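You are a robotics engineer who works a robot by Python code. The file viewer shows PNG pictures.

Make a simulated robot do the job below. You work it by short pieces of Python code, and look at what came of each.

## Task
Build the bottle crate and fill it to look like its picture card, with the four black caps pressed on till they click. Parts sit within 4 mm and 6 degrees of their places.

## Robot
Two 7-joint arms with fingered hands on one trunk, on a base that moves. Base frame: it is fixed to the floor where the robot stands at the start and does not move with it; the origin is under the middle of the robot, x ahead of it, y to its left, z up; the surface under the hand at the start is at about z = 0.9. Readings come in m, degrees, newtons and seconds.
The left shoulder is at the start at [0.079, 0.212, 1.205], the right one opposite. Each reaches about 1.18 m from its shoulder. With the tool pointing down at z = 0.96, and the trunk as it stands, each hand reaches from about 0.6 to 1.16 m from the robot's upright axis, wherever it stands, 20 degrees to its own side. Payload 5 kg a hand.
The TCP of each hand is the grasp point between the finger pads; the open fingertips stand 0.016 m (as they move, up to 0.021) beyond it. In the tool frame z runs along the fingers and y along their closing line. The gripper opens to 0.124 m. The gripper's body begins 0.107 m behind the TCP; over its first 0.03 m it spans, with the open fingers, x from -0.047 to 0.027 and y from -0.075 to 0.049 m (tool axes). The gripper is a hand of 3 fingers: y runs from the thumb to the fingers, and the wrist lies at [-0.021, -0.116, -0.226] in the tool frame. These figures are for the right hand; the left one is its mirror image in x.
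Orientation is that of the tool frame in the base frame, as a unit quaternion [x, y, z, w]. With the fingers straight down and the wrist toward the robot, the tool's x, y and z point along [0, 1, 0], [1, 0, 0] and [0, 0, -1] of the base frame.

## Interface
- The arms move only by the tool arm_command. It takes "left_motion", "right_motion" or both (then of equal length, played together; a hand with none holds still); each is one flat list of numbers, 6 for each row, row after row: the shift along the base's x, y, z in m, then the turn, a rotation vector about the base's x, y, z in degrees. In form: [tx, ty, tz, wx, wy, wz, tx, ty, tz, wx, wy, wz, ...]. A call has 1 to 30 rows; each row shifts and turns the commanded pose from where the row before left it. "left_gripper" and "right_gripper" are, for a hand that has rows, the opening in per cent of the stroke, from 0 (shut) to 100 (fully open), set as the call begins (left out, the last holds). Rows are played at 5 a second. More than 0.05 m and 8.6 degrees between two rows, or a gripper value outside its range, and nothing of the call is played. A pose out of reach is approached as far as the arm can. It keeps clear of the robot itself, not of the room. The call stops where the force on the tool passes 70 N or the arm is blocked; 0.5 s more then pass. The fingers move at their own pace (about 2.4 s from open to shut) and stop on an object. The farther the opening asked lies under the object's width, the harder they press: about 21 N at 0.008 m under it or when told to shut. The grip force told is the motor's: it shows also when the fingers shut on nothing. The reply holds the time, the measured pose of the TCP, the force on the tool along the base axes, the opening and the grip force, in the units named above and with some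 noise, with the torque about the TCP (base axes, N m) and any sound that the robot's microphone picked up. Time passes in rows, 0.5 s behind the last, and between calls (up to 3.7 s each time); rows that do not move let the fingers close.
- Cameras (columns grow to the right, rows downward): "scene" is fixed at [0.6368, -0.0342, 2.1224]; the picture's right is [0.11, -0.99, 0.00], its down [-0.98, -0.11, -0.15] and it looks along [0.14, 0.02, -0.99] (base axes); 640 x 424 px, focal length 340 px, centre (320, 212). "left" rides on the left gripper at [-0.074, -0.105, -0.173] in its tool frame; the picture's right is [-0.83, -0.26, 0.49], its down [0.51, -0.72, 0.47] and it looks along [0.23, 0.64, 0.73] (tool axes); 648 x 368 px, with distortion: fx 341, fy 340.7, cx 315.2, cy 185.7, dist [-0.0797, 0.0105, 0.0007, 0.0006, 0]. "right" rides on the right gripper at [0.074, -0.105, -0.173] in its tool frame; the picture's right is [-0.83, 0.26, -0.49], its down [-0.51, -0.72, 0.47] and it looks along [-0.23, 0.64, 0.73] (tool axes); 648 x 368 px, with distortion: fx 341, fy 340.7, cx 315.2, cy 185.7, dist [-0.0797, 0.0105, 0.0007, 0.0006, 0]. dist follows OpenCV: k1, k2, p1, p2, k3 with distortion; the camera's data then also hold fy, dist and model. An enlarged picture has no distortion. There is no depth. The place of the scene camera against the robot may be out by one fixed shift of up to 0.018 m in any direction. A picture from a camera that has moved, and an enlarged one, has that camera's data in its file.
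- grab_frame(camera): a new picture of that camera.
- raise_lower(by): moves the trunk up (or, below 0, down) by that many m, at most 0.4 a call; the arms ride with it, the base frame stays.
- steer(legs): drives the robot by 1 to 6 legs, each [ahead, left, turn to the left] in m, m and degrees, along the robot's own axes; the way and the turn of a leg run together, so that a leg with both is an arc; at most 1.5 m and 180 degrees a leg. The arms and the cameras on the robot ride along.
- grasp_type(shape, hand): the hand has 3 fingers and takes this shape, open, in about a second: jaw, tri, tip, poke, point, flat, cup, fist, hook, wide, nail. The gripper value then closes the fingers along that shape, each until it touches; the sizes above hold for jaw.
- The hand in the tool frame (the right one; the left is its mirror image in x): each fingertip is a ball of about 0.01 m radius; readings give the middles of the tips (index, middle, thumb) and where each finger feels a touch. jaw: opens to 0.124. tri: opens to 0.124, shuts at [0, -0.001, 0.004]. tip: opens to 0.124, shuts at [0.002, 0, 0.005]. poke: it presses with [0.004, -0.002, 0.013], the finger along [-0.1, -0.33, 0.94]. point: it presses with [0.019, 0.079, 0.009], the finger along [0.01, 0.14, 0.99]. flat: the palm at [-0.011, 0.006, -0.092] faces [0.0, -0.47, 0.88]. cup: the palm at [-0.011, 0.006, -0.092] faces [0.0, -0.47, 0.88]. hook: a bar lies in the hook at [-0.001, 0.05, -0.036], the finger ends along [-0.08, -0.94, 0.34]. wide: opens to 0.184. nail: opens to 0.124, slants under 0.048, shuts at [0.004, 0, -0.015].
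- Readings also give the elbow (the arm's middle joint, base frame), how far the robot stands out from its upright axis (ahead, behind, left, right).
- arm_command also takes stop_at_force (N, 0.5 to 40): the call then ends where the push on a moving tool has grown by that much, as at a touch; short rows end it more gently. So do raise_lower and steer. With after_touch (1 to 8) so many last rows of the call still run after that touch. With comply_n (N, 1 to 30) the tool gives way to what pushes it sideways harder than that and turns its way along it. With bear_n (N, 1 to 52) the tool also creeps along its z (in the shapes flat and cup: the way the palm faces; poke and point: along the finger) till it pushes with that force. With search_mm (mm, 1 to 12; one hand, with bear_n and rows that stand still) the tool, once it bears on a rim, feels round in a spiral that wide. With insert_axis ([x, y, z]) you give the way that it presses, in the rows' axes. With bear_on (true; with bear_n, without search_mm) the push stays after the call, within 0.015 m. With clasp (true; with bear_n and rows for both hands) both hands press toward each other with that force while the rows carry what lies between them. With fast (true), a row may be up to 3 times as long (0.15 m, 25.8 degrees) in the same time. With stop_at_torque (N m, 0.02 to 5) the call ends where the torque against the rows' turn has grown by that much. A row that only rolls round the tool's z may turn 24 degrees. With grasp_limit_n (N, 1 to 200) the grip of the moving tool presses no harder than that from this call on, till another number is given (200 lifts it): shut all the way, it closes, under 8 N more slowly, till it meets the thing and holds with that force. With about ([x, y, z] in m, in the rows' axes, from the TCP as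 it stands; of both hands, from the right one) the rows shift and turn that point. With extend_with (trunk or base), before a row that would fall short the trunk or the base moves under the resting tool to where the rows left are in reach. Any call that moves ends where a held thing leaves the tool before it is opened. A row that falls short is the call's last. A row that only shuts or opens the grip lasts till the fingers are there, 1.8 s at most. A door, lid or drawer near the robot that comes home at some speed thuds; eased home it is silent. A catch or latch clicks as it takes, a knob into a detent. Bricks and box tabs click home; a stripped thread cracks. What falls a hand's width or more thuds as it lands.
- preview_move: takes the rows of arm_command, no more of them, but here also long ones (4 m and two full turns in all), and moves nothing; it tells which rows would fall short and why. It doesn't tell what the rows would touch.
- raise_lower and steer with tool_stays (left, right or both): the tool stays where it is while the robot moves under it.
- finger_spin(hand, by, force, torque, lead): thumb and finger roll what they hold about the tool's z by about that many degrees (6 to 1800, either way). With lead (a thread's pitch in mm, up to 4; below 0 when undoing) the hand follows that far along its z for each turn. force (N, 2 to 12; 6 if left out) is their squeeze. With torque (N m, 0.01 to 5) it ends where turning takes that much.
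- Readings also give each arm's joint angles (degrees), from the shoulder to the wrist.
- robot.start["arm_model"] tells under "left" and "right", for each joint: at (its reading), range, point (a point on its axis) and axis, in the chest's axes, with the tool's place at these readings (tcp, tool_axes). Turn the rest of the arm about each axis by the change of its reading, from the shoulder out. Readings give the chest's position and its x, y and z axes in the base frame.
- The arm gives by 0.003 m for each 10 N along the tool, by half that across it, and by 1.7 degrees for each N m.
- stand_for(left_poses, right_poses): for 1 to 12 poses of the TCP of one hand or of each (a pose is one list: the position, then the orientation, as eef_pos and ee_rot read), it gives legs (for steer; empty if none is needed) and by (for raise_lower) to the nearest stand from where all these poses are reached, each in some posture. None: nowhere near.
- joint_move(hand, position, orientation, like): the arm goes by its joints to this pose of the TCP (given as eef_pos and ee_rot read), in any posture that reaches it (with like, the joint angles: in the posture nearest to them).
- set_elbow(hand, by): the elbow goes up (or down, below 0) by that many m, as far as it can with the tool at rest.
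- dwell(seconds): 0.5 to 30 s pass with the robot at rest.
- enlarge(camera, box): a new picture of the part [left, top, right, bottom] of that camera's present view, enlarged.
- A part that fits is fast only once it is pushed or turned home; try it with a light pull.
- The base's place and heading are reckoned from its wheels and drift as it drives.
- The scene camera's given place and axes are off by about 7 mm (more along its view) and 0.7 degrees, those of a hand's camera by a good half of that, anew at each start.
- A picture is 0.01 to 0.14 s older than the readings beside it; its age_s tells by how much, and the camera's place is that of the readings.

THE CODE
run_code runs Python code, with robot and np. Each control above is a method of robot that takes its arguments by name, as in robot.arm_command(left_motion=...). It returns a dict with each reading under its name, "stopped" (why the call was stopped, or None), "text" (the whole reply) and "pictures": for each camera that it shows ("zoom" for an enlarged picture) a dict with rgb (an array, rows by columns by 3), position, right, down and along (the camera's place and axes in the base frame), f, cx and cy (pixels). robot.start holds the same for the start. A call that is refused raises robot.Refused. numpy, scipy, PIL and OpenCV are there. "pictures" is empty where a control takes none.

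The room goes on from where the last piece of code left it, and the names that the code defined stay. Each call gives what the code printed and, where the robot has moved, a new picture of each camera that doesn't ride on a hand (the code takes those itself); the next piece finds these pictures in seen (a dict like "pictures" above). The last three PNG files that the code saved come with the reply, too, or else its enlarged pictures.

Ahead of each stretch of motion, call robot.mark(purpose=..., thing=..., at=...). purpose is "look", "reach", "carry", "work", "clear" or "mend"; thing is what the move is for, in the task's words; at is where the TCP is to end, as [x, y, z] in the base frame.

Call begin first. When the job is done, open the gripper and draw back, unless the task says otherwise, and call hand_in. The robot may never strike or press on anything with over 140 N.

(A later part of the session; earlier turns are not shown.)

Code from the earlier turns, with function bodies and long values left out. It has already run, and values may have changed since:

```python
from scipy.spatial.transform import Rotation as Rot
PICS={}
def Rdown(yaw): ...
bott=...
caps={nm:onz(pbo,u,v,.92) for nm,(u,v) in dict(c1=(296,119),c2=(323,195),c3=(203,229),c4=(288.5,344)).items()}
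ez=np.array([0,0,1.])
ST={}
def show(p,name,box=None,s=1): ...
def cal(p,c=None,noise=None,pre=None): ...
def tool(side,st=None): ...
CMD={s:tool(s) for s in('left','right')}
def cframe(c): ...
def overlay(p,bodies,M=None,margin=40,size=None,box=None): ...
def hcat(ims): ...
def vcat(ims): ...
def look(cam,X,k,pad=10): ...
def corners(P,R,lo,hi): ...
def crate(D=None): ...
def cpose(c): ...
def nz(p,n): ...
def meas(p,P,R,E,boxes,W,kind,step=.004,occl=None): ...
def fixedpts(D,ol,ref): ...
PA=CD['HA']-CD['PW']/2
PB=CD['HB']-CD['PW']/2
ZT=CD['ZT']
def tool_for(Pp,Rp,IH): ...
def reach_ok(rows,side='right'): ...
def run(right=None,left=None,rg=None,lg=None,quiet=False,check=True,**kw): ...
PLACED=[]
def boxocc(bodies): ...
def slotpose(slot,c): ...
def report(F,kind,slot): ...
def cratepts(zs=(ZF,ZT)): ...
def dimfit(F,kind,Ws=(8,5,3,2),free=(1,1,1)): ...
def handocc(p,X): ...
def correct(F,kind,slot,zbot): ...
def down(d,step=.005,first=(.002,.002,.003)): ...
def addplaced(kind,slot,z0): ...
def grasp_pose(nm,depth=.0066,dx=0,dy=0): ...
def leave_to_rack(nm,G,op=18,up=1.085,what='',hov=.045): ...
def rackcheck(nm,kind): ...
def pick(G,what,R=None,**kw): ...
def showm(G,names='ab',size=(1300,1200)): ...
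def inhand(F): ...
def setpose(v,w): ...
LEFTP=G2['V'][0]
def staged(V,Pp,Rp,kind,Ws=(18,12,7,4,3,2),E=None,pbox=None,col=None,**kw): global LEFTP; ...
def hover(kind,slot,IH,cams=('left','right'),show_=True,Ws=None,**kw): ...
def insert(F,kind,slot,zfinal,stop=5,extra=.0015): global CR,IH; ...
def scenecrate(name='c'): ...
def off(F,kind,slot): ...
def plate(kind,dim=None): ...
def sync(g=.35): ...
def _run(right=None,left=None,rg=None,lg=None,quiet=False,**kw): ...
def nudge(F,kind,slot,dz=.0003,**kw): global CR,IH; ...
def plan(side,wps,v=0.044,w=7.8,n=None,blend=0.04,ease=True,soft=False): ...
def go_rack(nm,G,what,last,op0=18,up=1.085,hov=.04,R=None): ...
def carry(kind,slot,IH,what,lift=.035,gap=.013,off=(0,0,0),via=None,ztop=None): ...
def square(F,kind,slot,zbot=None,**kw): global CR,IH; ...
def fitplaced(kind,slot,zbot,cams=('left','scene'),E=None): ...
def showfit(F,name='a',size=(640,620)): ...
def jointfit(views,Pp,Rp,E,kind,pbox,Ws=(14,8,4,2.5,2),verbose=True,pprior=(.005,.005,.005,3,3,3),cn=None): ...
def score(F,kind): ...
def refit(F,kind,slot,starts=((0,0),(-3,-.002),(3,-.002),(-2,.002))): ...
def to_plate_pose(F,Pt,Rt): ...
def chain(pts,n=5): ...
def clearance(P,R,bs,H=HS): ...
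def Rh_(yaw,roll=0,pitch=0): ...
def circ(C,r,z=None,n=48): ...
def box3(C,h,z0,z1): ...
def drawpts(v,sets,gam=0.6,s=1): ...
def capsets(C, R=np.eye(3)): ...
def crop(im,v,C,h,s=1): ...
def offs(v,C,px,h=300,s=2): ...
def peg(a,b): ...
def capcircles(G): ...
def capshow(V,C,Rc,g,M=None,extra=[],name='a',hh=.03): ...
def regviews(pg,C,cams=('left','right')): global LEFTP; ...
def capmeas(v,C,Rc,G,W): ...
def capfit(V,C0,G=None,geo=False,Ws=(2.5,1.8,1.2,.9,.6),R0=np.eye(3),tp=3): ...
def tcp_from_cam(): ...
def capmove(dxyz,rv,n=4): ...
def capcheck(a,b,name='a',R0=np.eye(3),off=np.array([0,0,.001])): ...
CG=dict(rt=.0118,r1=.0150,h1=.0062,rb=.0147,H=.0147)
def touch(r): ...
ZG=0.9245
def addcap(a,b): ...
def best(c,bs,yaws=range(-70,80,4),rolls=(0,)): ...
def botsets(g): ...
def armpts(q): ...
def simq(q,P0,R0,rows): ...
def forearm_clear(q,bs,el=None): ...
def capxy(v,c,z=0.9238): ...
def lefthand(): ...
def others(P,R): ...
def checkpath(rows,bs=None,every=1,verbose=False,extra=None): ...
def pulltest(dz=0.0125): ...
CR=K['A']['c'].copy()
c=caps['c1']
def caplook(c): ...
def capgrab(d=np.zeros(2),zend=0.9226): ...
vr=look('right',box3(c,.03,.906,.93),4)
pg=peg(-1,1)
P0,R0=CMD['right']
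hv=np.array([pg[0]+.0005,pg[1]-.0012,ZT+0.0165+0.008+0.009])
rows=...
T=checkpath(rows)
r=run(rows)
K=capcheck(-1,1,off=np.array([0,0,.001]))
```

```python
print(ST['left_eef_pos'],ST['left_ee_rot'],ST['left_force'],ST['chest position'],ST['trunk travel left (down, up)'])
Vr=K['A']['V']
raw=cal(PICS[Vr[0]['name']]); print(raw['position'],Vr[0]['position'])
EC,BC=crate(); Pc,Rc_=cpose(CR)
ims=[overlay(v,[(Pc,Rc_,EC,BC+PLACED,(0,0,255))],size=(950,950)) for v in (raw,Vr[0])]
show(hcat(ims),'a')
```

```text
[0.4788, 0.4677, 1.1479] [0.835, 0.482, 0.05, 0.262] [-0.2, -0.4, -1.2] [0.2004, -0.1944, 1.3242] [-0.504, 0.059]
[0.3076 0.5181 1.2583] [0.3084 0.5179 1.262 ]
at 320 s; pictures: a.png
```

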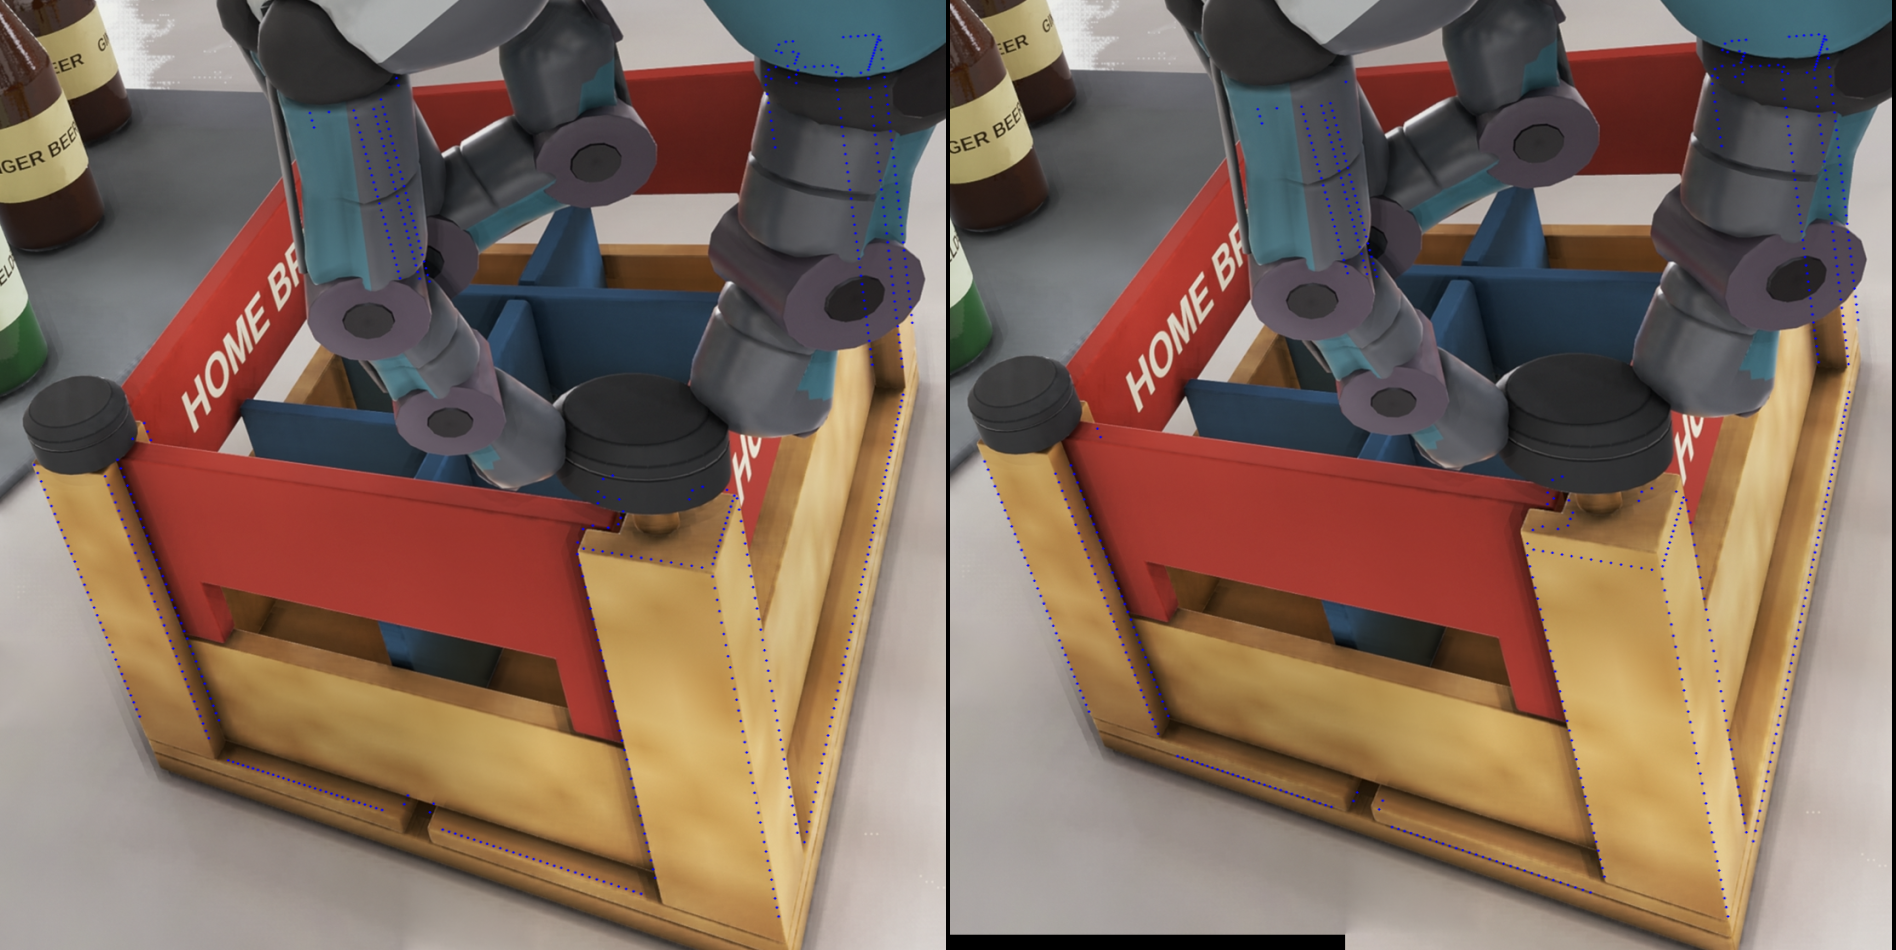

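```python
LEFTP=nz(LEFTP,np.r_[0,.0002,-.0042,np.radians([.07,-.01,-.06])])
def regviews(pg,C,cams=('left','right')):
    global LEFTP
    V=[look(cm,cratepts()+box3(C,.02,C[2]-.02,C[2]+.004),{'left':5,'right':4,'scene':6}[cm]) for cm in cams]
    V=[setpose(v,LEFTP) if v['cam']=='left' else v for v in V]
    A=jointfit(V,np.zeros(3),np.eye(3),None,None,[],Ws=(7,4,2.5,2))
    for v in A['V']:
        if v['cam']=='left': LEFTP=v
    return A
K=capcheck(-1,1,off=np.array([0,0,.001]))
```

```text
crate [ 0.5447  0.2226 15.3195] d [0.43 0.05] 0.07  body d [-0. -0.  0.] [0. 0. 0.]
   left [-0.  -0.3 -0.1] [-0.02  0.01  0.06] [('crate', 265, 0.39)]
   right [ 0.1  1.1 -1.7] [ 0.09  0.03 -0.17] [('crate', 148, 0.38)]
 cap [ 448.3  306.8 1060.7] tilt [ 3.2 -2.4  0. ] [(74, 0.09), (70, 0.04)] 
cap top-peg [-1.9  2.6 33. ] bottom [-1.3  3.4 18.3] in hand [ 1.9 -1.1  2. ]
at 320 s; pictures: a.png
```

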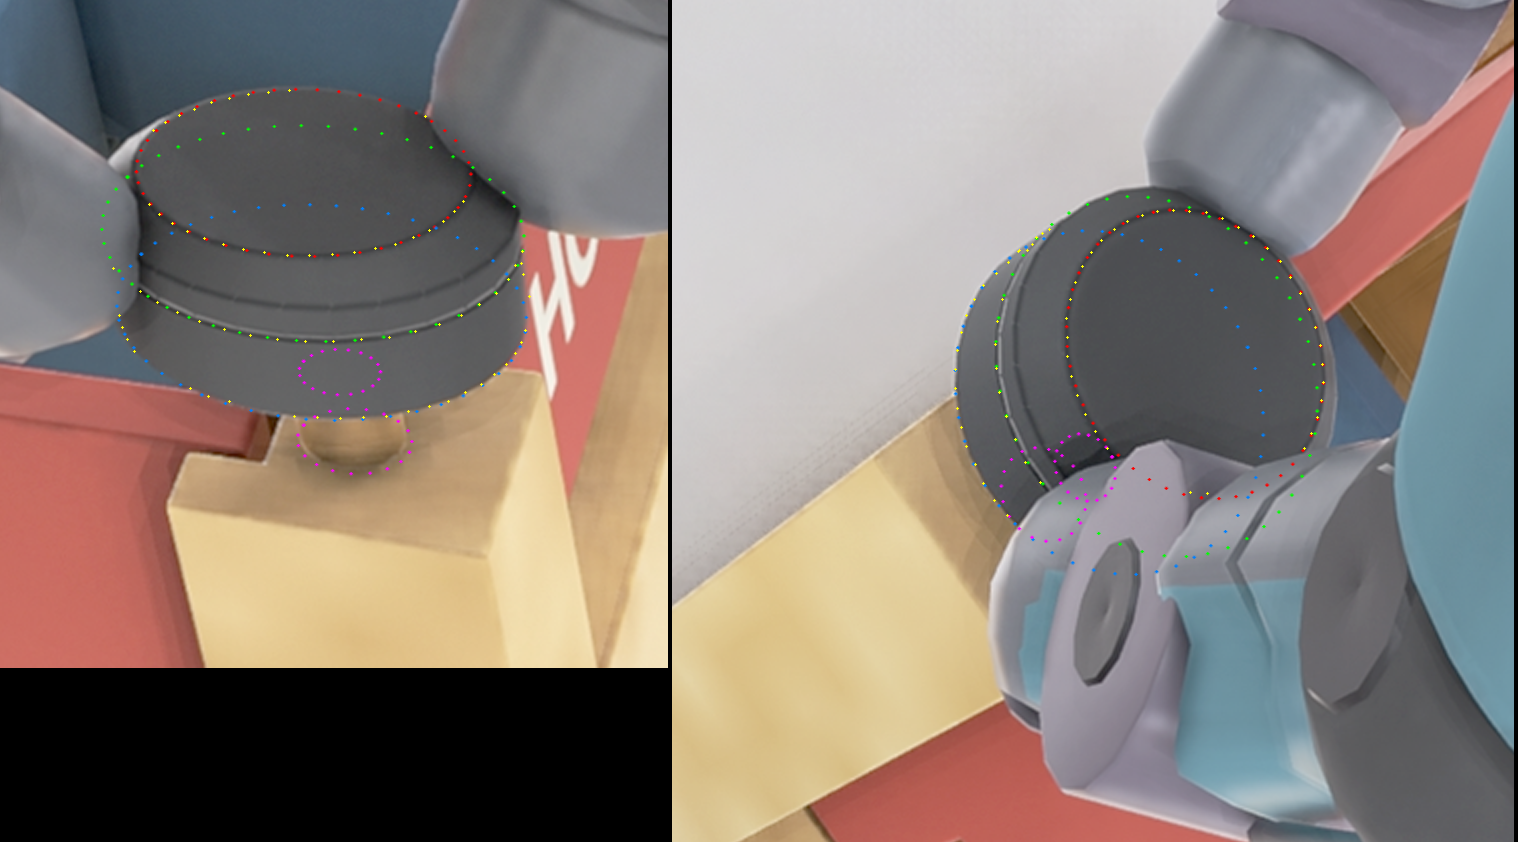

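```python
robot.mark(purpose='work',thing='black cap',at=[float(K['pg'][0]),float(K['pg'][1]),ZT+0.015])
rows=capmove(np.array([.0011,-.0027,-.007]),np.array([-2.8,2.2,0]))[:4]
rows=np.vstack([rows,[[0,0,-.002,0,0,0]]*9])
r=run(rows,stop_at_force=6); touch(r); print(r['right_fingertips'])
K=capcheck(-1,1,off=np.array([0.001,0,.001]))
```

```text
right t 321.7 pos [0.4535 0.303  1.0577] err mm [1.4 1.9 0.5] roterr [ 0.56  0.2  -0.56] F [2.0, 2.6, 4.3] T [0.05, 0.01, -0.05] w 0.016 g 16.7 stopped stopped in row 5 (right hand): the force on the tool changed by as much as was asked; the commanded pose now lies on the row's line, as far along as the tool got ["right joints allow a turn about the tool's z of: [140.0, -70.0]", "stopped in row 5 (right hand): the force on the tool changed by as much as was asked; the commanded pose now lies on the row's line, as far along as the tool got"]
['right_touch: [[0.004, 0.005, 0.0056], -, -]']
[[0.0037, 0.0102, 0.002], [-0.0129, -0.003, -0.0709], [0.0015, -0.0068, 0.0]]
 crate [ 0.5444  0.2223 15.4762] d [ 0.14 -0.3 ] 0.23  body d [ 0.  0. -0.] [ 0. -0. -0.]
   left [-0.2 -0.2  0.1] [0.05 0.06 0.08] [('crate', 227, 0.31)]
   right [ 0.9  0.8 -2.7] [ 0.04 -0.   -0.28] [('crate', 156, 0.49)]
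 cap [ 454.7  300.9 1054.4] tilt [2.6 1.  0. ] [(16, 0.18), (25, 0.24)] 
cap top-peg [ 5.  -2.7 26.7] bottom [ 4.8 -2.  12. ] in hand [-2.3 -0.4  3.3]
at 322 s; pictures: scene, a.png
```

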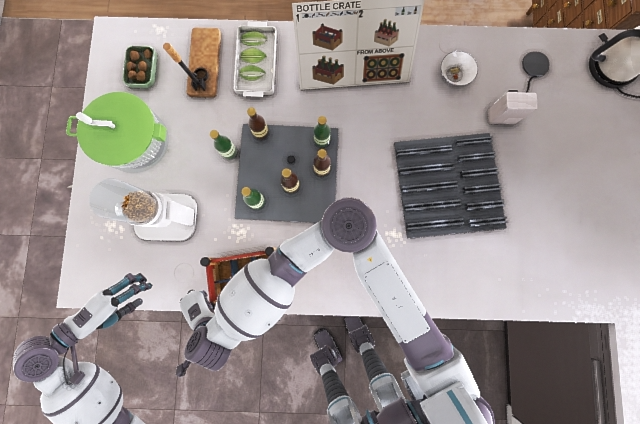

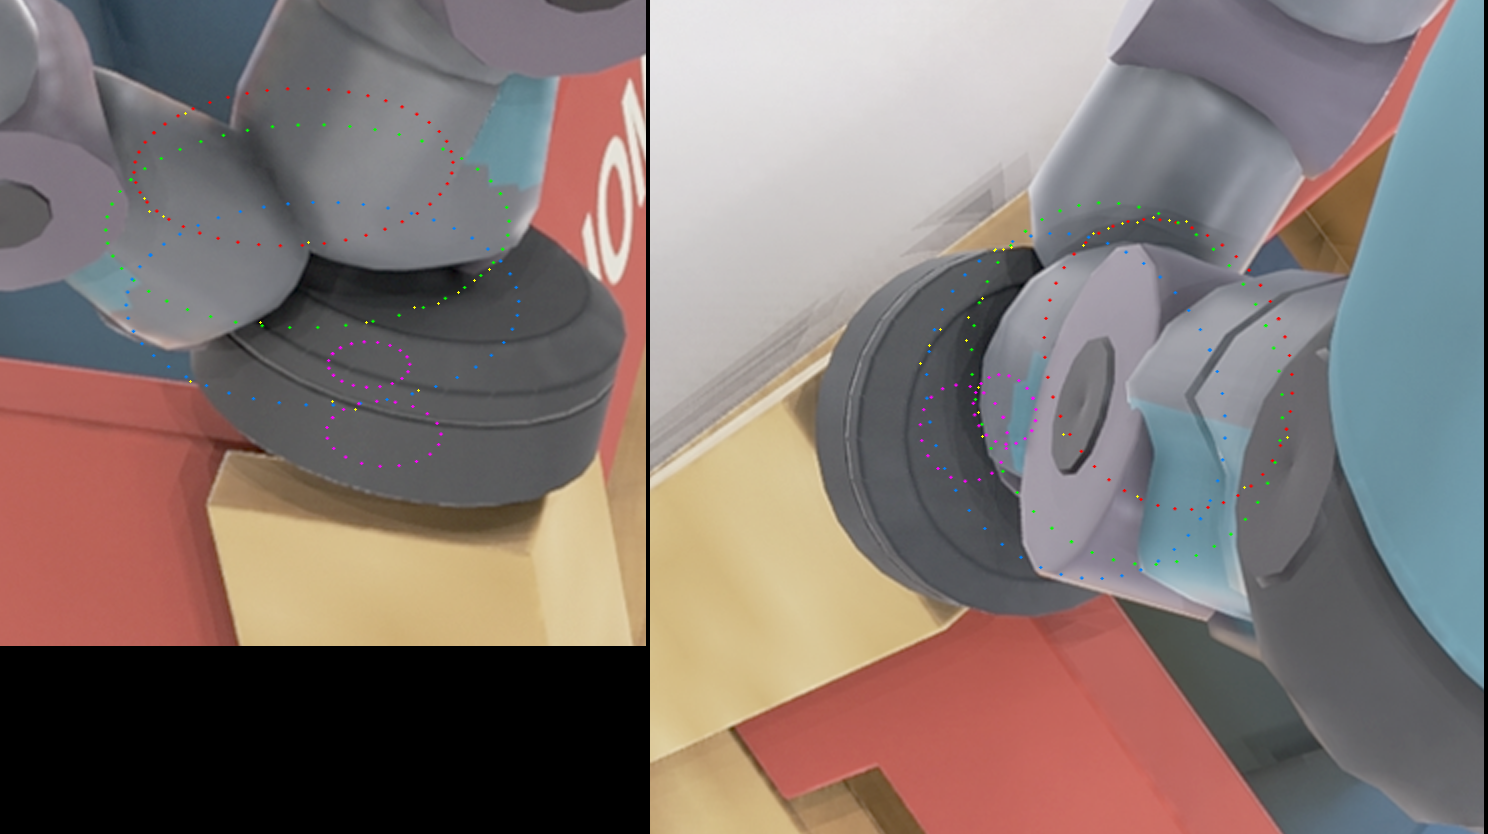

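```python
V=K['A']['V']; pgn=K['pg']
import io,contextlib
res=[]
dl=np.array([-.75,-.66,0])
for tilt in (12,18,24):
  for ang in (-25,0,25):
    d=Rot.from_rotvec([0,0,np.radians(ang)]).apply(dl); R0=Rot.from_rotvec(np.cross(ez,d)*np.radians(tilt)).as_matrix()
    for zb in (.004,.006):
      for sh in (0,.002):
        C0=pgn+[0,0,zb]+d*sh+R0[:,2]*.0147
        with contextlib.redirect_stdout(io.StringIO()): C,Rc,g,M=capfit(V,C0,R0=R0,tp=8,Ws=(2.5,1.5,.9,.6))
        res.append((sum(len(m) for m in M),C,Rc,M))
res.sort(key=lambda t:-t[0])
for n,C,Rc,M in res[:5]: print(n,'top',((C-pgn)*1e3).round(1),'bottom',((C-Rc[:,2]*.0147-pgn)*1e3).round(1),'axis',Rc[:,2].round(3),np.degrees(np.arccos(Rc[2,2])).round(1))
n,C,Rc,M=res[0]
P,R=tool('right'); tips=np.array(ST['right_fingertips'])@R.T+P; print((tips-pgn)*1e3, (P-pgn)*1e3, (CMD['right'][0]-pgn)*1e3)
capshow(V,C+0,Rc,CG,M,extra=[(circ(pgn,.00425,ZT,20),(255,0,255)),(circ(pgn,.003,ZT+.008,20),(255,0,255))],hh=.035)
```

```text
127 top [-3.7 -3.5 18.7] bottom [-1.1 -0.3  4.6] axis [-0.178 -0.219  0.959] 16.4
127 top [-3.7 -3.5 18.7] bottom [-1.1 -0.3  4.6] axis [-0.178 -0.219  0.959] 16.4
127 top [-3.7 -3.5 18.7] bottom [-1.1 -0.3  4.6] axis [-0.178 -0.218  0.96 ] 16.4
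127 top [-3.7 -3.5 18.7] bottom [-1.1 -0.3  4.6] axis [-0.178 -0.219  0.959] 16.4
127 top [-3.7 -3.5 18.7] bottom [-1.1 -0.3  4.6] axis [-0.178 -0.219  0.959] 16.4
[[  8.4061   9.1006  27.4167]
 [ 13.7051  -9.1628 100.919 ]
 [ -2.0815  -4.2808  30.3813]] [ 3.8142 -0.5961 29.9894] [ 2.3867 -2.4534 29.4894]
at 322 s; pictures: a.png
```

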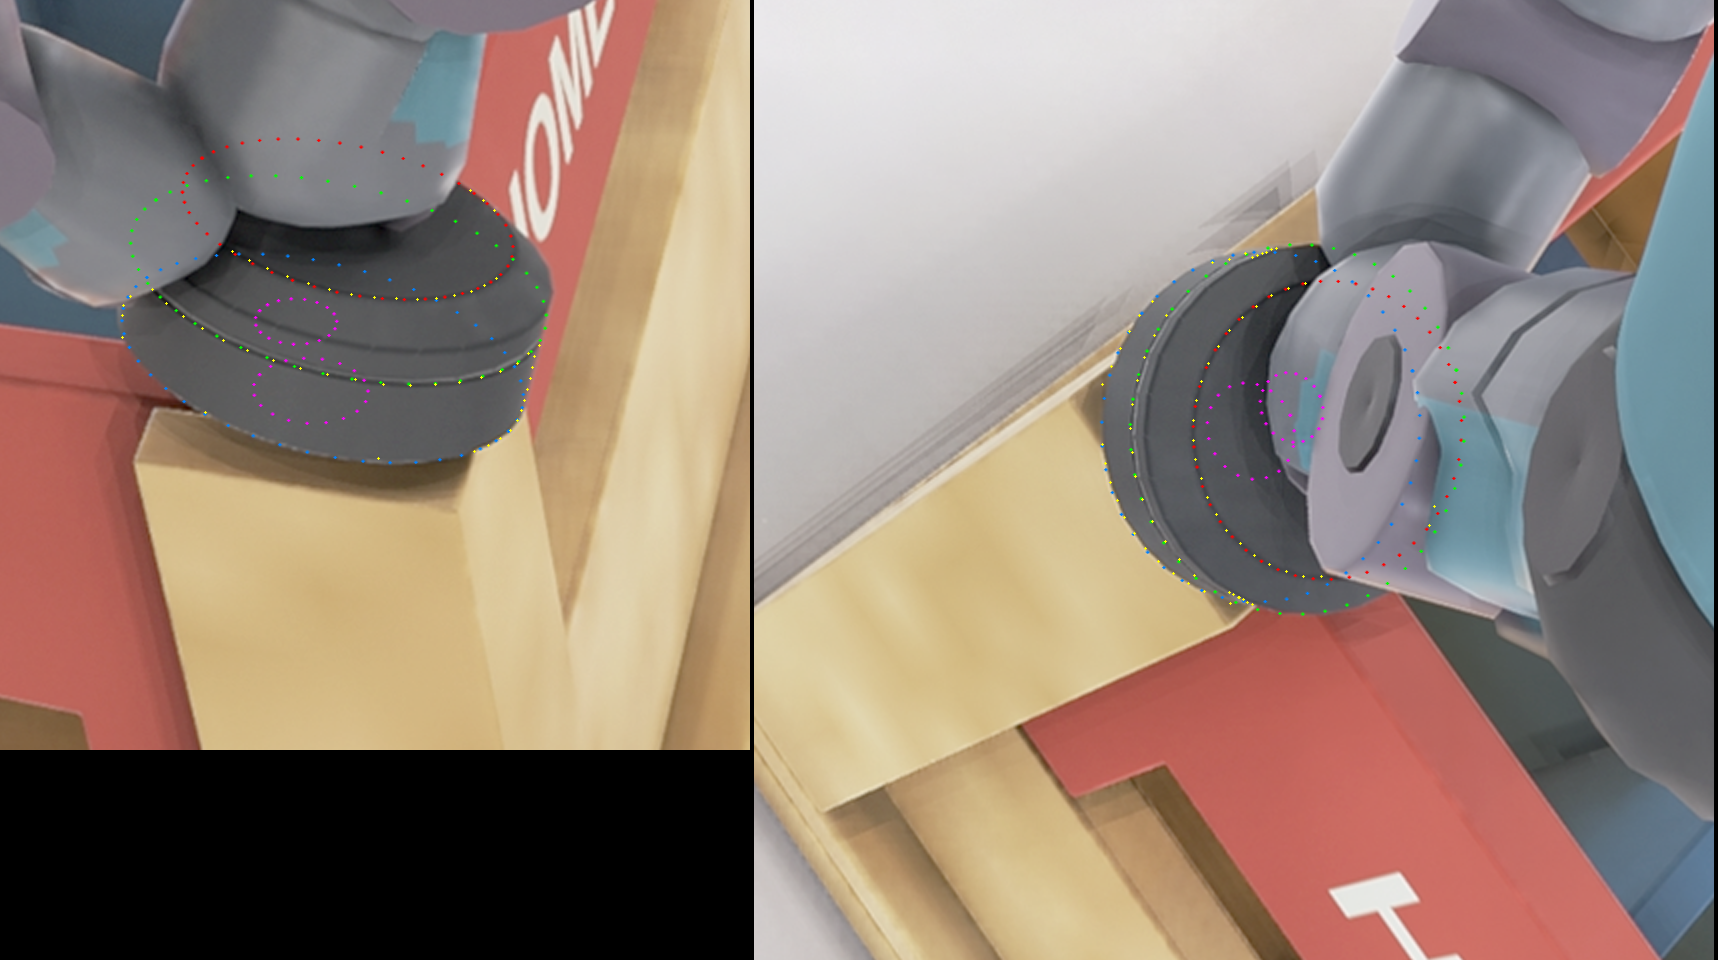

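```python
robot.mark(purpose='mend',thing='black cap',at=[float(pgn[0]+.007),float(pgn[1]+.007),ZT+0.031])
rows=np.array([[.001,.001,.003,0,0,0],[.002,.002,.003,0,0,0],[.002,.004,.001,0,0,0],[0,0,0,0,0,0]])
r=run(rows,rg=0); touch(r); print(r['right_fingertips'])
A=regviews(pgn,pgn+[0,0,.03]); V=A['V']
C,Rc,g,M=capfit(V,C,R0=Rc,tp=8)
print('top',((C-pgn)*1e3).round(1),'bottom',((C-Rc[:,2]*.0147-pgn)*1e3).round(1),np.degrees(np.arccos(Rc[2,2])).round(1))
P,R=tool('right'); tips=np.array(ST['right_fingertips'])@R.T+P; print((tips-pgn)*1e3, (P-pgn)*1e3)
capshow(V,C+0,Rc,CG,M,extra=[(tips,(255,255,255)),(circ(pgn,.00425,ZT,20),(255,0,255)),(circ(pgn,.003,ZT+.008,20),(255,0,255))],hh=.04)
```

```text
right t 322.7 pos [0.4534 0.3033 1.0599] err mm [-3.7 -4.8  0.5] roterr [ 0.05  0.16 -0.44] F [0.1, 0.0, 0.4] T [-0.01, 0.0, 0.02] w 0.0009 g 0.1 stopped stopped in row 3 (right hand): the held thing left the tool; the commanded pose is now the measured one ["right joints allow a turn about the tool's z of: [140.0, -70.0]", 'stopped in row 3 (right hand): the held thing left the tool; the commanded pose is now the measured one']
[]
[[0.0029, 0.0104, 0.0054], [-0.0133, -0.0041, -0.0567], [-0.0001, -0.0104, 0.0035]]
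 crate [ 0.545   0.2223 15.505 ] d [ 0.74 -0.26] 0.26  body d [ 0. -0. -0.] [ 0. -0. -0.]
   left [ 0.2 -0.1 -0. ] [-0.   -0.03  0.04] [('crate', 231, 0.28)]
   right [-1.   0.7  0.5] [-0.06 -0.04 -0.07] [('crate', 134, 0.53)]
 cap [ 445.8  300.  1046.4] tilt [ 16.3 -11.6  -1.1] [(31, 0.18), (55, 0.19)] 
top [-3.9 -3.6 18.7] bottom [-1.   0.5  4.9] 20.0
[[ 8.85    8.795  26.131 ]
 [12.4915 -9.9423 89.0972]
 [-3.7569 -7.8163 29.3525]] [ 3.7142 -0.2961 32.1894]
at 323 s; pictures: scene, a.png
```

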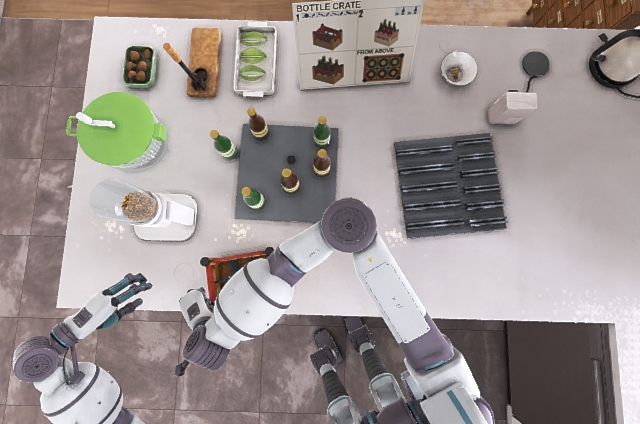

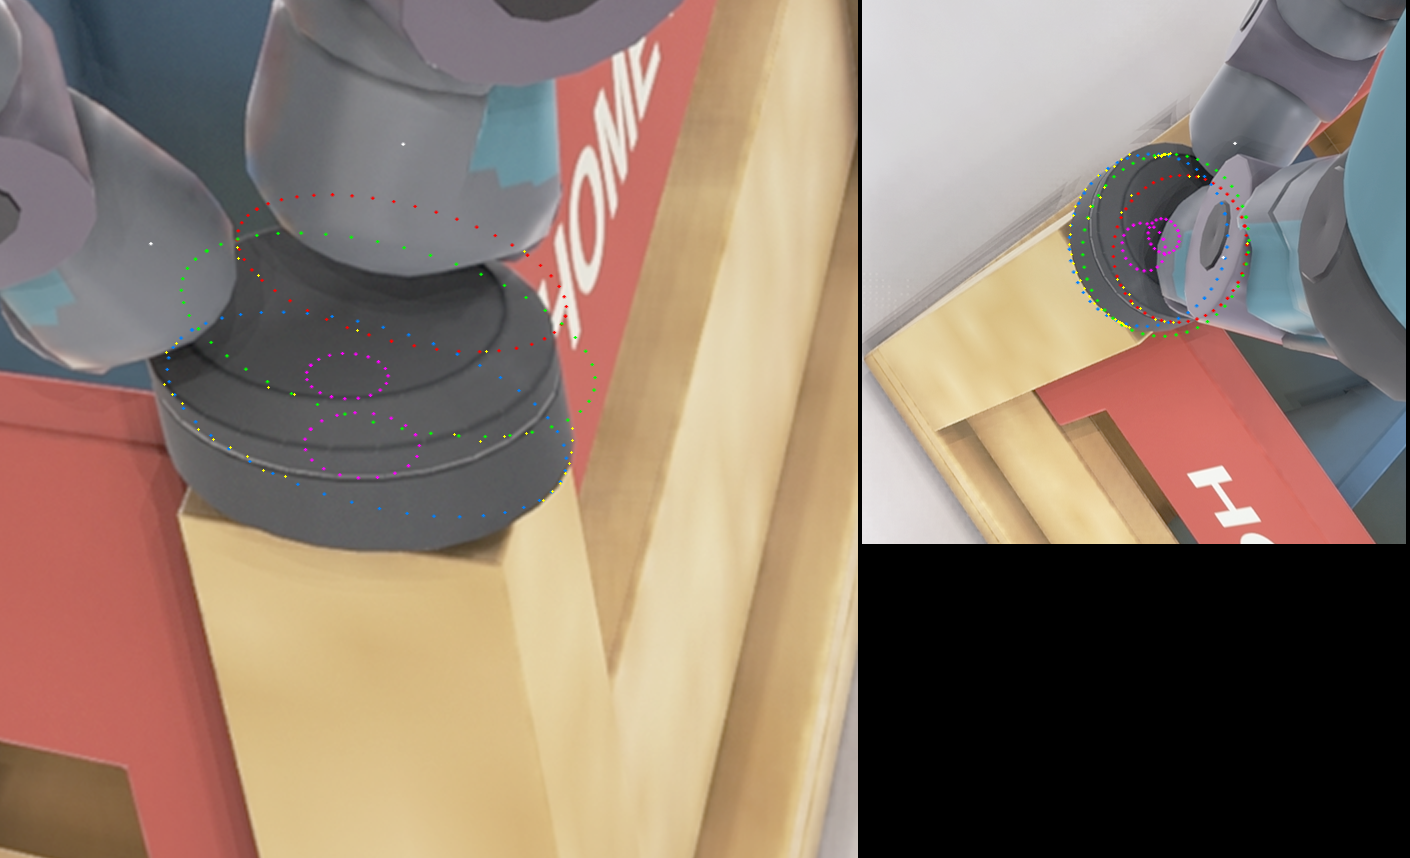

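```python
CMD['right']=tool('right')
C,Rc,g,M=capfit(V,pgn+[0,0,.016],tp=4)
print('top',((C-pgn)*1e3).round(1),'bottom',((C-Rc[:,2]*.0147-pgn)*1e3).round(1),np.degrees(np.arccos(Rc[2,2])).round(1))
capshow(V,C+0,Rc,CG,M,extra=[(tips,(255,255,255))],hh=.03)
print(CMD['right'][1])
```

```text
cap [ 449.3  303.8 1043.9] tilt [-1.1  0.4  0. ] [(75, 0.12), (72, 0.31)] 
top [-0.4  0.2 16.2] bottom [-0.5 -0.1  1.5] 1.2
[[-0.7018  0.7111 -0.0416]
 [ 0.7123  0.7002 -0.0476]
 [-0.0047 -0.063  -0.998 ]]
at 323 s; pictures: a.png
```

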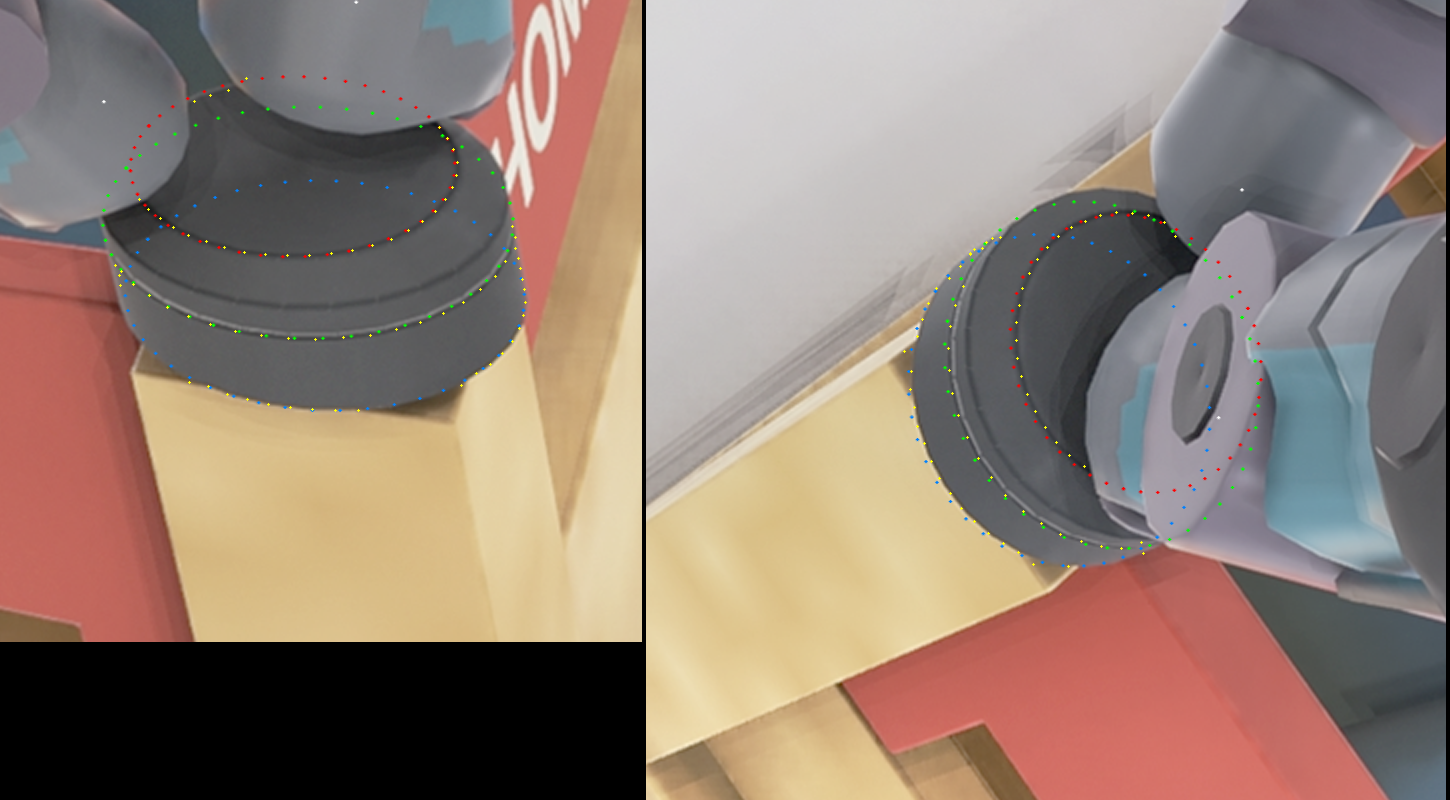

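```python
P0,R0=CMD['right']
rv=np.degrees(Rot.from_matrix(Rdown(45)@R0.T).as_rotvec())
tgt=pgn+[.007,.006,.0348]; d=tgt-P0; print(d,rv)
robot.mark(purpose='work',thing='black cap',at=[float(tgt[0]),float(tgt[1]),ZT+0.031])
rows=np.array([[*(d*[.2,.2,.8]),*(rv*.5)],[*(d*[.5,.5,.2]),*(rv*.5)],[*(d*[.3,.3,0]),0,0,0]]+[[0,0,-.0017,0,0,0]]*7)
r=run(rows,stop_at_force=21); touch(r); print(r['right_fingertips'])
A=regviews(pgn,pgn+[0,0,.03]); V=A['V']
O_,ex_,ey_=cframe(A['c']); pgn=O_-PA*ex_+PB*ey_; pgn[2]=ZT
C,Rc,g,M=capfit(V,pgn+[0,0,.015],tp=3)
print('top',((C-pgn)*1e3).round(1),'bottom',((C-Rc[:,2]*.0147-pgn)*1e3).round(1),np.degrees(np.arccos(Rc[2,2])).round(1))
capshow(V,C+0,Rc,CG,M,hh=.03)
```

```text
[0.0033 0.0063 0.0026] [ 2.7379 -2.3746  0.4336]
right t 325.2 pos [0.4555 0.311  1.0574] err mm [-1.2  1.4  6.8] roterr [ 0.24  0.27 -0.18] F [-2.7, 2.5, 15.6] T [-0.06, 0.15, -0.02] w 0.0001 g 21.0 stopped None ["right joints allow a turn about the tool's z of: [310.0, -70.0]", 'heard: snap']
['heard: snap']
[[0.0042, 0.0074, 0.0058], [-0.0127, -0.0043, -0.0679], [-0.003, -0.0051, 0.003]]
 crate [ 0.5441  0.2239 15.3934] d [-0.18  1.27] 0.15  body d [-0. -0.  0.] [-0. -0. -0.]
   left [-0.1 -0.4 -1.8] [ 0.06 -0.01  0.02] [('crate', 240, 0.51)]
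   right [ 0.5  1.3 -2.6] [ 0.    0.06 -0.06] [('crate', 79, 0.31)]
 cap [ 449.5  305.3 1041.3] tilt [ 0.1 -0.   0. ] [(77, 0.17), (76, 0.07)] 
top [-0.   0.  13.6] bottom [-0.   0.  -1.1] 0.1
at 331 s; pictures: scene, a.png
```

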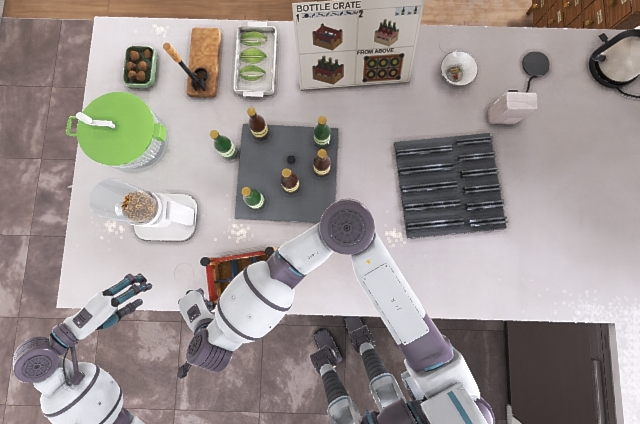

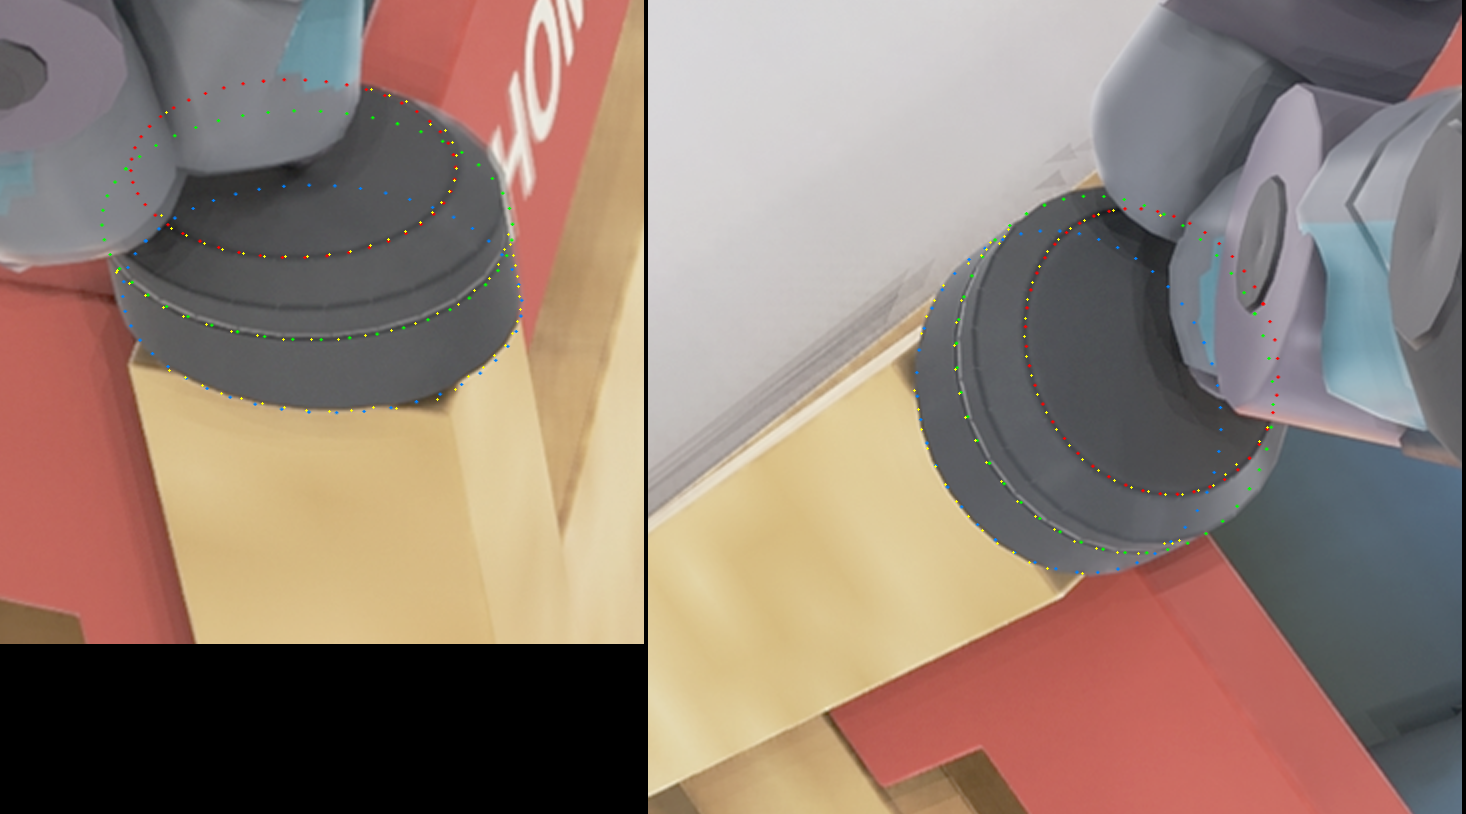

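```python
CR=A['c'].copy(); addcap(-1,1)
LEFTP=nz(LEFTP,np.r_[0,.0003,.0018,np.radians([-.06,.01,-.02])])
c=caps['c2']; P0,R0=CMD['right']
for y in range(-76,-50,3): print(y,[round(clearance(np.array([*c[:2],ZG]),Rh_(y,ro,-2.5),bott)[0]*1e3) for ro in(0,)],clearance(np.array([*c[:2],ZG]),Rh_(y,0,-2.5),bott)[1:])
Rg=Rh_(-63,0,-2.5)
rows=plan('right',[(P0+[0,0,.035],R0),(np.array([0.56,0.25,1.13]),Rdown(28)),(np.array([0.76,0.18,1.15]),Rdown(-15)),(np.array([0.94,0.135,1.15]),Rdown(-55)),(np.array([c[0],c[1],1.10]),Rg),(np.array([c[0],c[1],0.957]),Rg)],v=.045,w=8.4,soft=True,blend=.03)
T=checkpath(np.vstack([rows,[[0,0,-.0325,0,0,0]]]),verbose=True)
```

```text
-76 [11] ('b1', [0.078, -0.11, -0.182])
-73 [18] ('b1', [0.078, -0.11, -0.182])
-70 [25] ('b1', [0.078, -0.11, -0.182])
-67 [33] ('b1', [0.078, -0.11, -0.182])
-64 [32] ('b3', [-0.023, -0.031, -0.134])
-61 [30] ('b3', [-0.023, -0.031, -0.134])
-58 [28] ('b3', [-0.024, -0.042, -0.138])
-55 [26] ('b3', [-0.024, -0.042, -0.138])
-52 [22] ('b3', [-0.018, -0.078, -0.168])
0 [0.458 0.309 1.068] hand 299 g3 forearm 314 b3 left 75 disp 156 [ 118.    1. -100.  112. -122.   85.  -76.]
1 [0.477 0.298 1.094] hand 278 g3 forearm 326 g3 left 81 disp 144 [ 120.    4.  -99.  113. -119.   87.  -75.]
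2 [0.514 0.277 1.11 ] hand 239 g3 forearm 326 g3 left 109 disp 130 [ 121.    7.  -98.  114. -117.   89.  -73.]
3 [0.55  0.256 1.125] hand 203 g3 forearm 327 g3 left 146 disp 132 [ 122.   11.  -98.  115. -115.   92.  -71.]
4 [0.588 0.24  1.133] hand 167 g3 forearm 321 g3 left 175 disp 144 [ 123.   13.  -98.  114. -114.   95.  -67.]
5 [0.627 0.227 1.137] hand 126 g3 forearm 310 g3 left 169 disp 164 [ 123.   16.  -98.  113. -112.   97.  -64.]
6 [0.665 0.213 1.141] hand 91 g3 forearm 300 g3 left 174 disp 168 [ 123.   17.  -99.  110. -111.  100.  -61.]
7 [0.704 0.2   1.144] hand 66 g3 forearm 287 g3 left 190 disp 149 [ 123.   19.  -99.  108. -109.  102.  -58.]
8 [0.743 0.186 1.148] hand 56 g3 forearm 274 g3 left 219 disp 144 [ 123.   21. -100.  104. -108.  105.  -55.]
9 [0.781 0.175 1.15 ] hand 60 g3 forearm 261 g3 left 253 disp 144 [ 123.   22. -100.  100. -107.  107.  -53.]
10 [0.818 0.166 1.15 ] hand 53 b3 forearm 246 g3 left 293 disp 144 [ 122.   22. -100.   95. -106.  109.  -50.]
11 [0.855 0.156 1.15 ] hand 40 b3 forearm 234 g3 left 314 disp 145 [ 122.   22. -101.   89. -105.  110.  -48.]
12 [0.893 0.147 1.15 ] hand 43 b3 forearm 227 b3 left 338 disp 154 [ 121.   22. -101.   83. -104.  112.  -46.]
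13 [0.929 0.138 1.147] hand 52 b3 forearm 216 b3 left 366 disp 178 [ 120.   21. -102.   76. -103.  113.  -44.]
14 [0.962 0.13  1.123] hand 54 b3 forearm 189 b3 left 378 disp 176 [ 118.   19. -103.   69. -103.  114.  -43.]
15 [0.979 0.126 1.083] hand 54 b2 forearm 151 b3 left 375 disp 151 [ 115.   18. -104.   64. -104.  113.  -42.]
16 [0.98  0.126 1.039] hand 49 b2 forearm 112 b3 left 361 disp 128 [ 113.   17. -105.   63. -105.  110.  -40.]
17 [0.98  0.126 1.003] hand 43 b2 forearm 81 b3 left 352 disp 116 [ 110.   17. -106.   63. -106.  108.  -40.]
18 [0.98  0.126 0.978] hand 35 b3 forearm 59 b3 left 346 disp 111 [ 109.   16. -106.   62. -107.  107.  -39.]
19 [0.98  0.126 0.964] hand 33 b3 forearm 46 b3 left 343 disp 110 [ 108.   16. -107.   61. -107.  106.  -39.]
20 [0.98  0.126 0.957] hand 33 b3 forearm 40 b3 left 342 disp 110 [ 107.   16. -107.   61. -107.  105.  -39.]
21 [0.98  0.126 0.957] hand 33 b3 forearm 40 b3 left 342 disp 110 [ 107.   16. -107.   61. -107.  105.  -39.]
22 [0.98  0.126 0.924] hand 32 b3 forearm 12 b3 left 338 disp 110 [ 105.   15. -107.   59. -108.  103.  -39.]
rows 23 min hand/forearm/left/disp mm [ 32.  12.  75. 110.] at rows [22 22  0 20] q end [ 105.   15. -107.   59. -108.  103.  -39.]
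at 331 s; pictures: none, as the robot has not moved
```

```python
Rg=Rh_(-62,0,-2.5)
rows=plan('right',[(P0+[0,0,.035],R0),(np.array([0.56,0.25,1.13]),Rdown(30)),(np.array([0.76,0.18,1.15]),Rdown(-8)),(np.array([0.94,0.135,1.145]),Rh_(-44,0,-2)),(np.array([c[0],c[1],1.095]),Rh_(-54,0,-2.5)),(np.array([c[0],c[1],1.02]),Rg),(np.array([c[0],c[1],0.957]),Rg)],v=.045,w=8.4,soft=True,blend=.03)
T=checkpath(rows); print(max(q[5] for _,_,q in simq(ST['right_joint angles'],P0,R0,rows)))
assert T.min()>0.025
robot.mark(purpose='clear',thing='black cap',at=[float(P0[0]),float(P0[1]),float(P0[2]+.02)])
r=run(np.array([[0,0,.006,0,0,0],[0,0,.008,0,0,0]]),quiet=True)
P0,R0=CMD['right']
rows=plan('right',[(P0+[0,0,.02],R0),(np.array([0.56,0.25,1.13]),Rdown(30)),(np.array([0.76,0.18,1.15]),Rdown(-8)),(np.array([0.94,0.135,1.145]),Rh_(-44,0,-2)),(np.array([c[0],c[1],1.095]),Rh_(-54,0,-2.5)),(np.array([c[0],c[1],1.02]),Rg),(np.array([c[0],c[1],0.957]),Rg)],v=.045,w=8.4,soft=True,blend=.03)
robot.mark(purpose='reach',thing='black cap',at=[float(c[0]),float(c[1]),ZG])
r=run(rows,rg=38); print(r['right_elbow'],r['right_joint angles'],r['right_fingertips'])
print(forearm_clear(r['right_joint angles'],bott))
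C=caplook(c)
```

```text
rows 21 min hand/forearm/left/disp mm [ 32.  39.  75. 111.] at rows [19 20  0 19] q end [ 107.   16. -106.   61. -108.  105.  -40.]
109.9561290374556
right t 336.8 pos [0.98   0.1271 0.958 ] err mm [-0.1  1.1  1. ] roterr [ 0.04 -0.08 -0.23] F [-0.6, -0.6, -0.4] T [0.02, -0.02, 0.0] w 0.0456 g 0.1 stopped None ["right joints allow a turn about the tool's z of: [60.0, -120.0]"]
[0.7741, -0.1705, 1.327] [112.4, 14.2, -117.2, 61.3, -98.7, 99.8, -38.1] [[0.0006, 0.0332, 0.005], [-0.0129, -0.004, -0.0562], [0.0, -0.0349, 0.003]]
(np.float64(0.04701669577378906), 'b3')
 n 42 res 0.13
[0.9788 0.1255 0.9238] tool [-1.9 -0.7 34.2] vs cmd, tool [-1.4 -1.6 33.2]
at 337 s; pictures: scene, a.png
```

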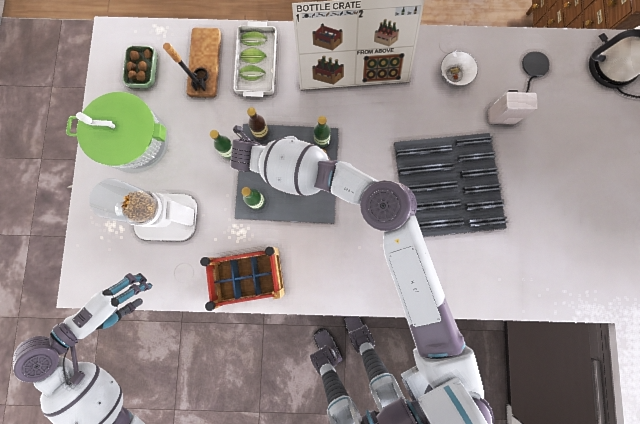

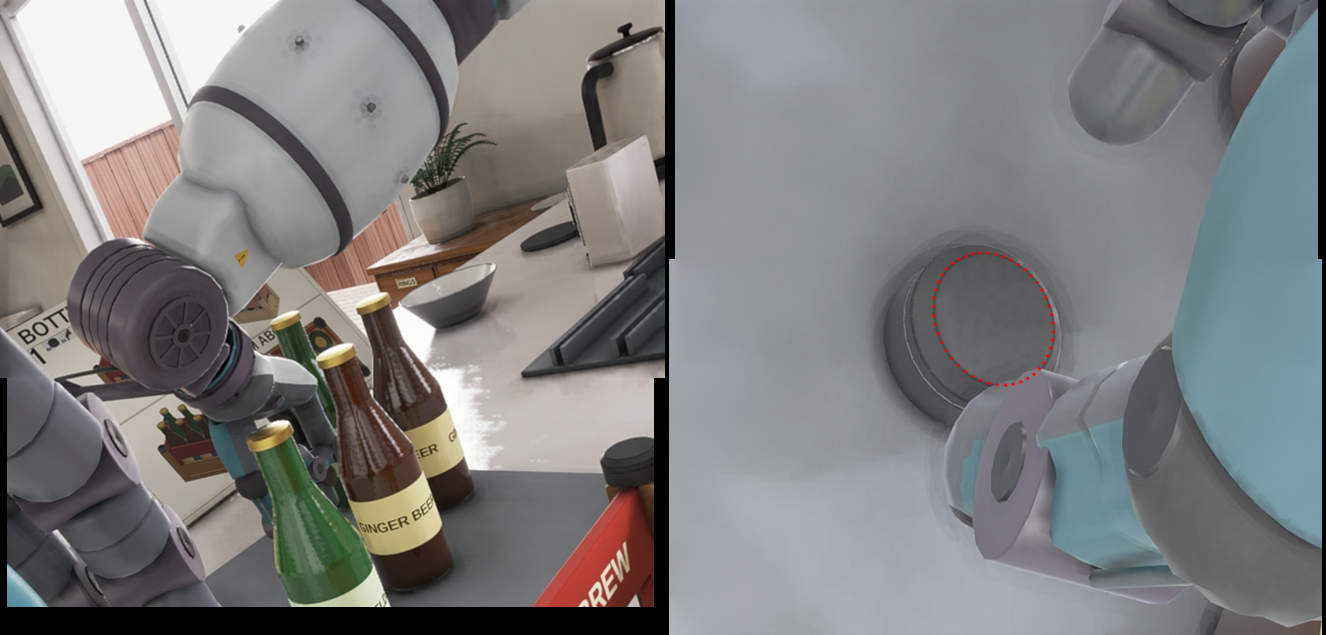

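```python
z=CMD['right'][0][2]-0.9218; n=5
rows=np.zeros((n+2,6)); rows[:,2]=-np.r_[np.full(n,(z-.005)/n),.003,.002]; rows[:3,:2]=np.array([-.0017,-.0004])/3
r=run(rows,stop_at_force=7)
r=run(np.zeros((2,6)),rg=15,grasp_limit_n=10); touch(r); print(r['right_fingertips'])
vr=look('right',box3(c,.03,.906,.93),4)
show(drawpts(vr,[],s=1),'a')
```

```text
right t 339.2 pos [0.979  0.1258 0.9257] err mm [0.6 0.2 0.5] roterr [ 0.32 -0.25 -0.23] F [-1.0, -1.0, 3.8] T [0.1, 0.07, 0.02] w 0.0446 g 0.0 stopped stopped in row 7 (right hand): the force on the tool changed by as much as was asked; the commanded pose now lies on the row's line, as far along as the tool got ["right joints allow a turn about the tool's z of: [50.0, -120.0]", "stopped in row 7 (right hand): the force on the tool changed by as much as was asked; the commanded pose now lies on the row's line, as far along as the tool got"]
right t 340.8 pos [0.979  0.127  0.9265] err mm [0.6 1.4 1.3] roterr [ 0.07 -0.19 -0.09] F [-0.1, 1.4, 2.3] T [0.04, 0.02, -0.02] w 0.0265 g 9.8 stopped None ["right joints allow a turn about the tool's z of: [50.0, -120.0]"]
['right_touch: [[0.0022, 0.0149, 0.006], -, [0.0007, -0.0163, 0.0057]]']
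[[0.0022, 0.0219, 0.0049], [-0.0117, -0.0044, -0.0669], [0.0001, -0.0227, 0.0032]]
at 341 s; pictures: scene, a.png
```

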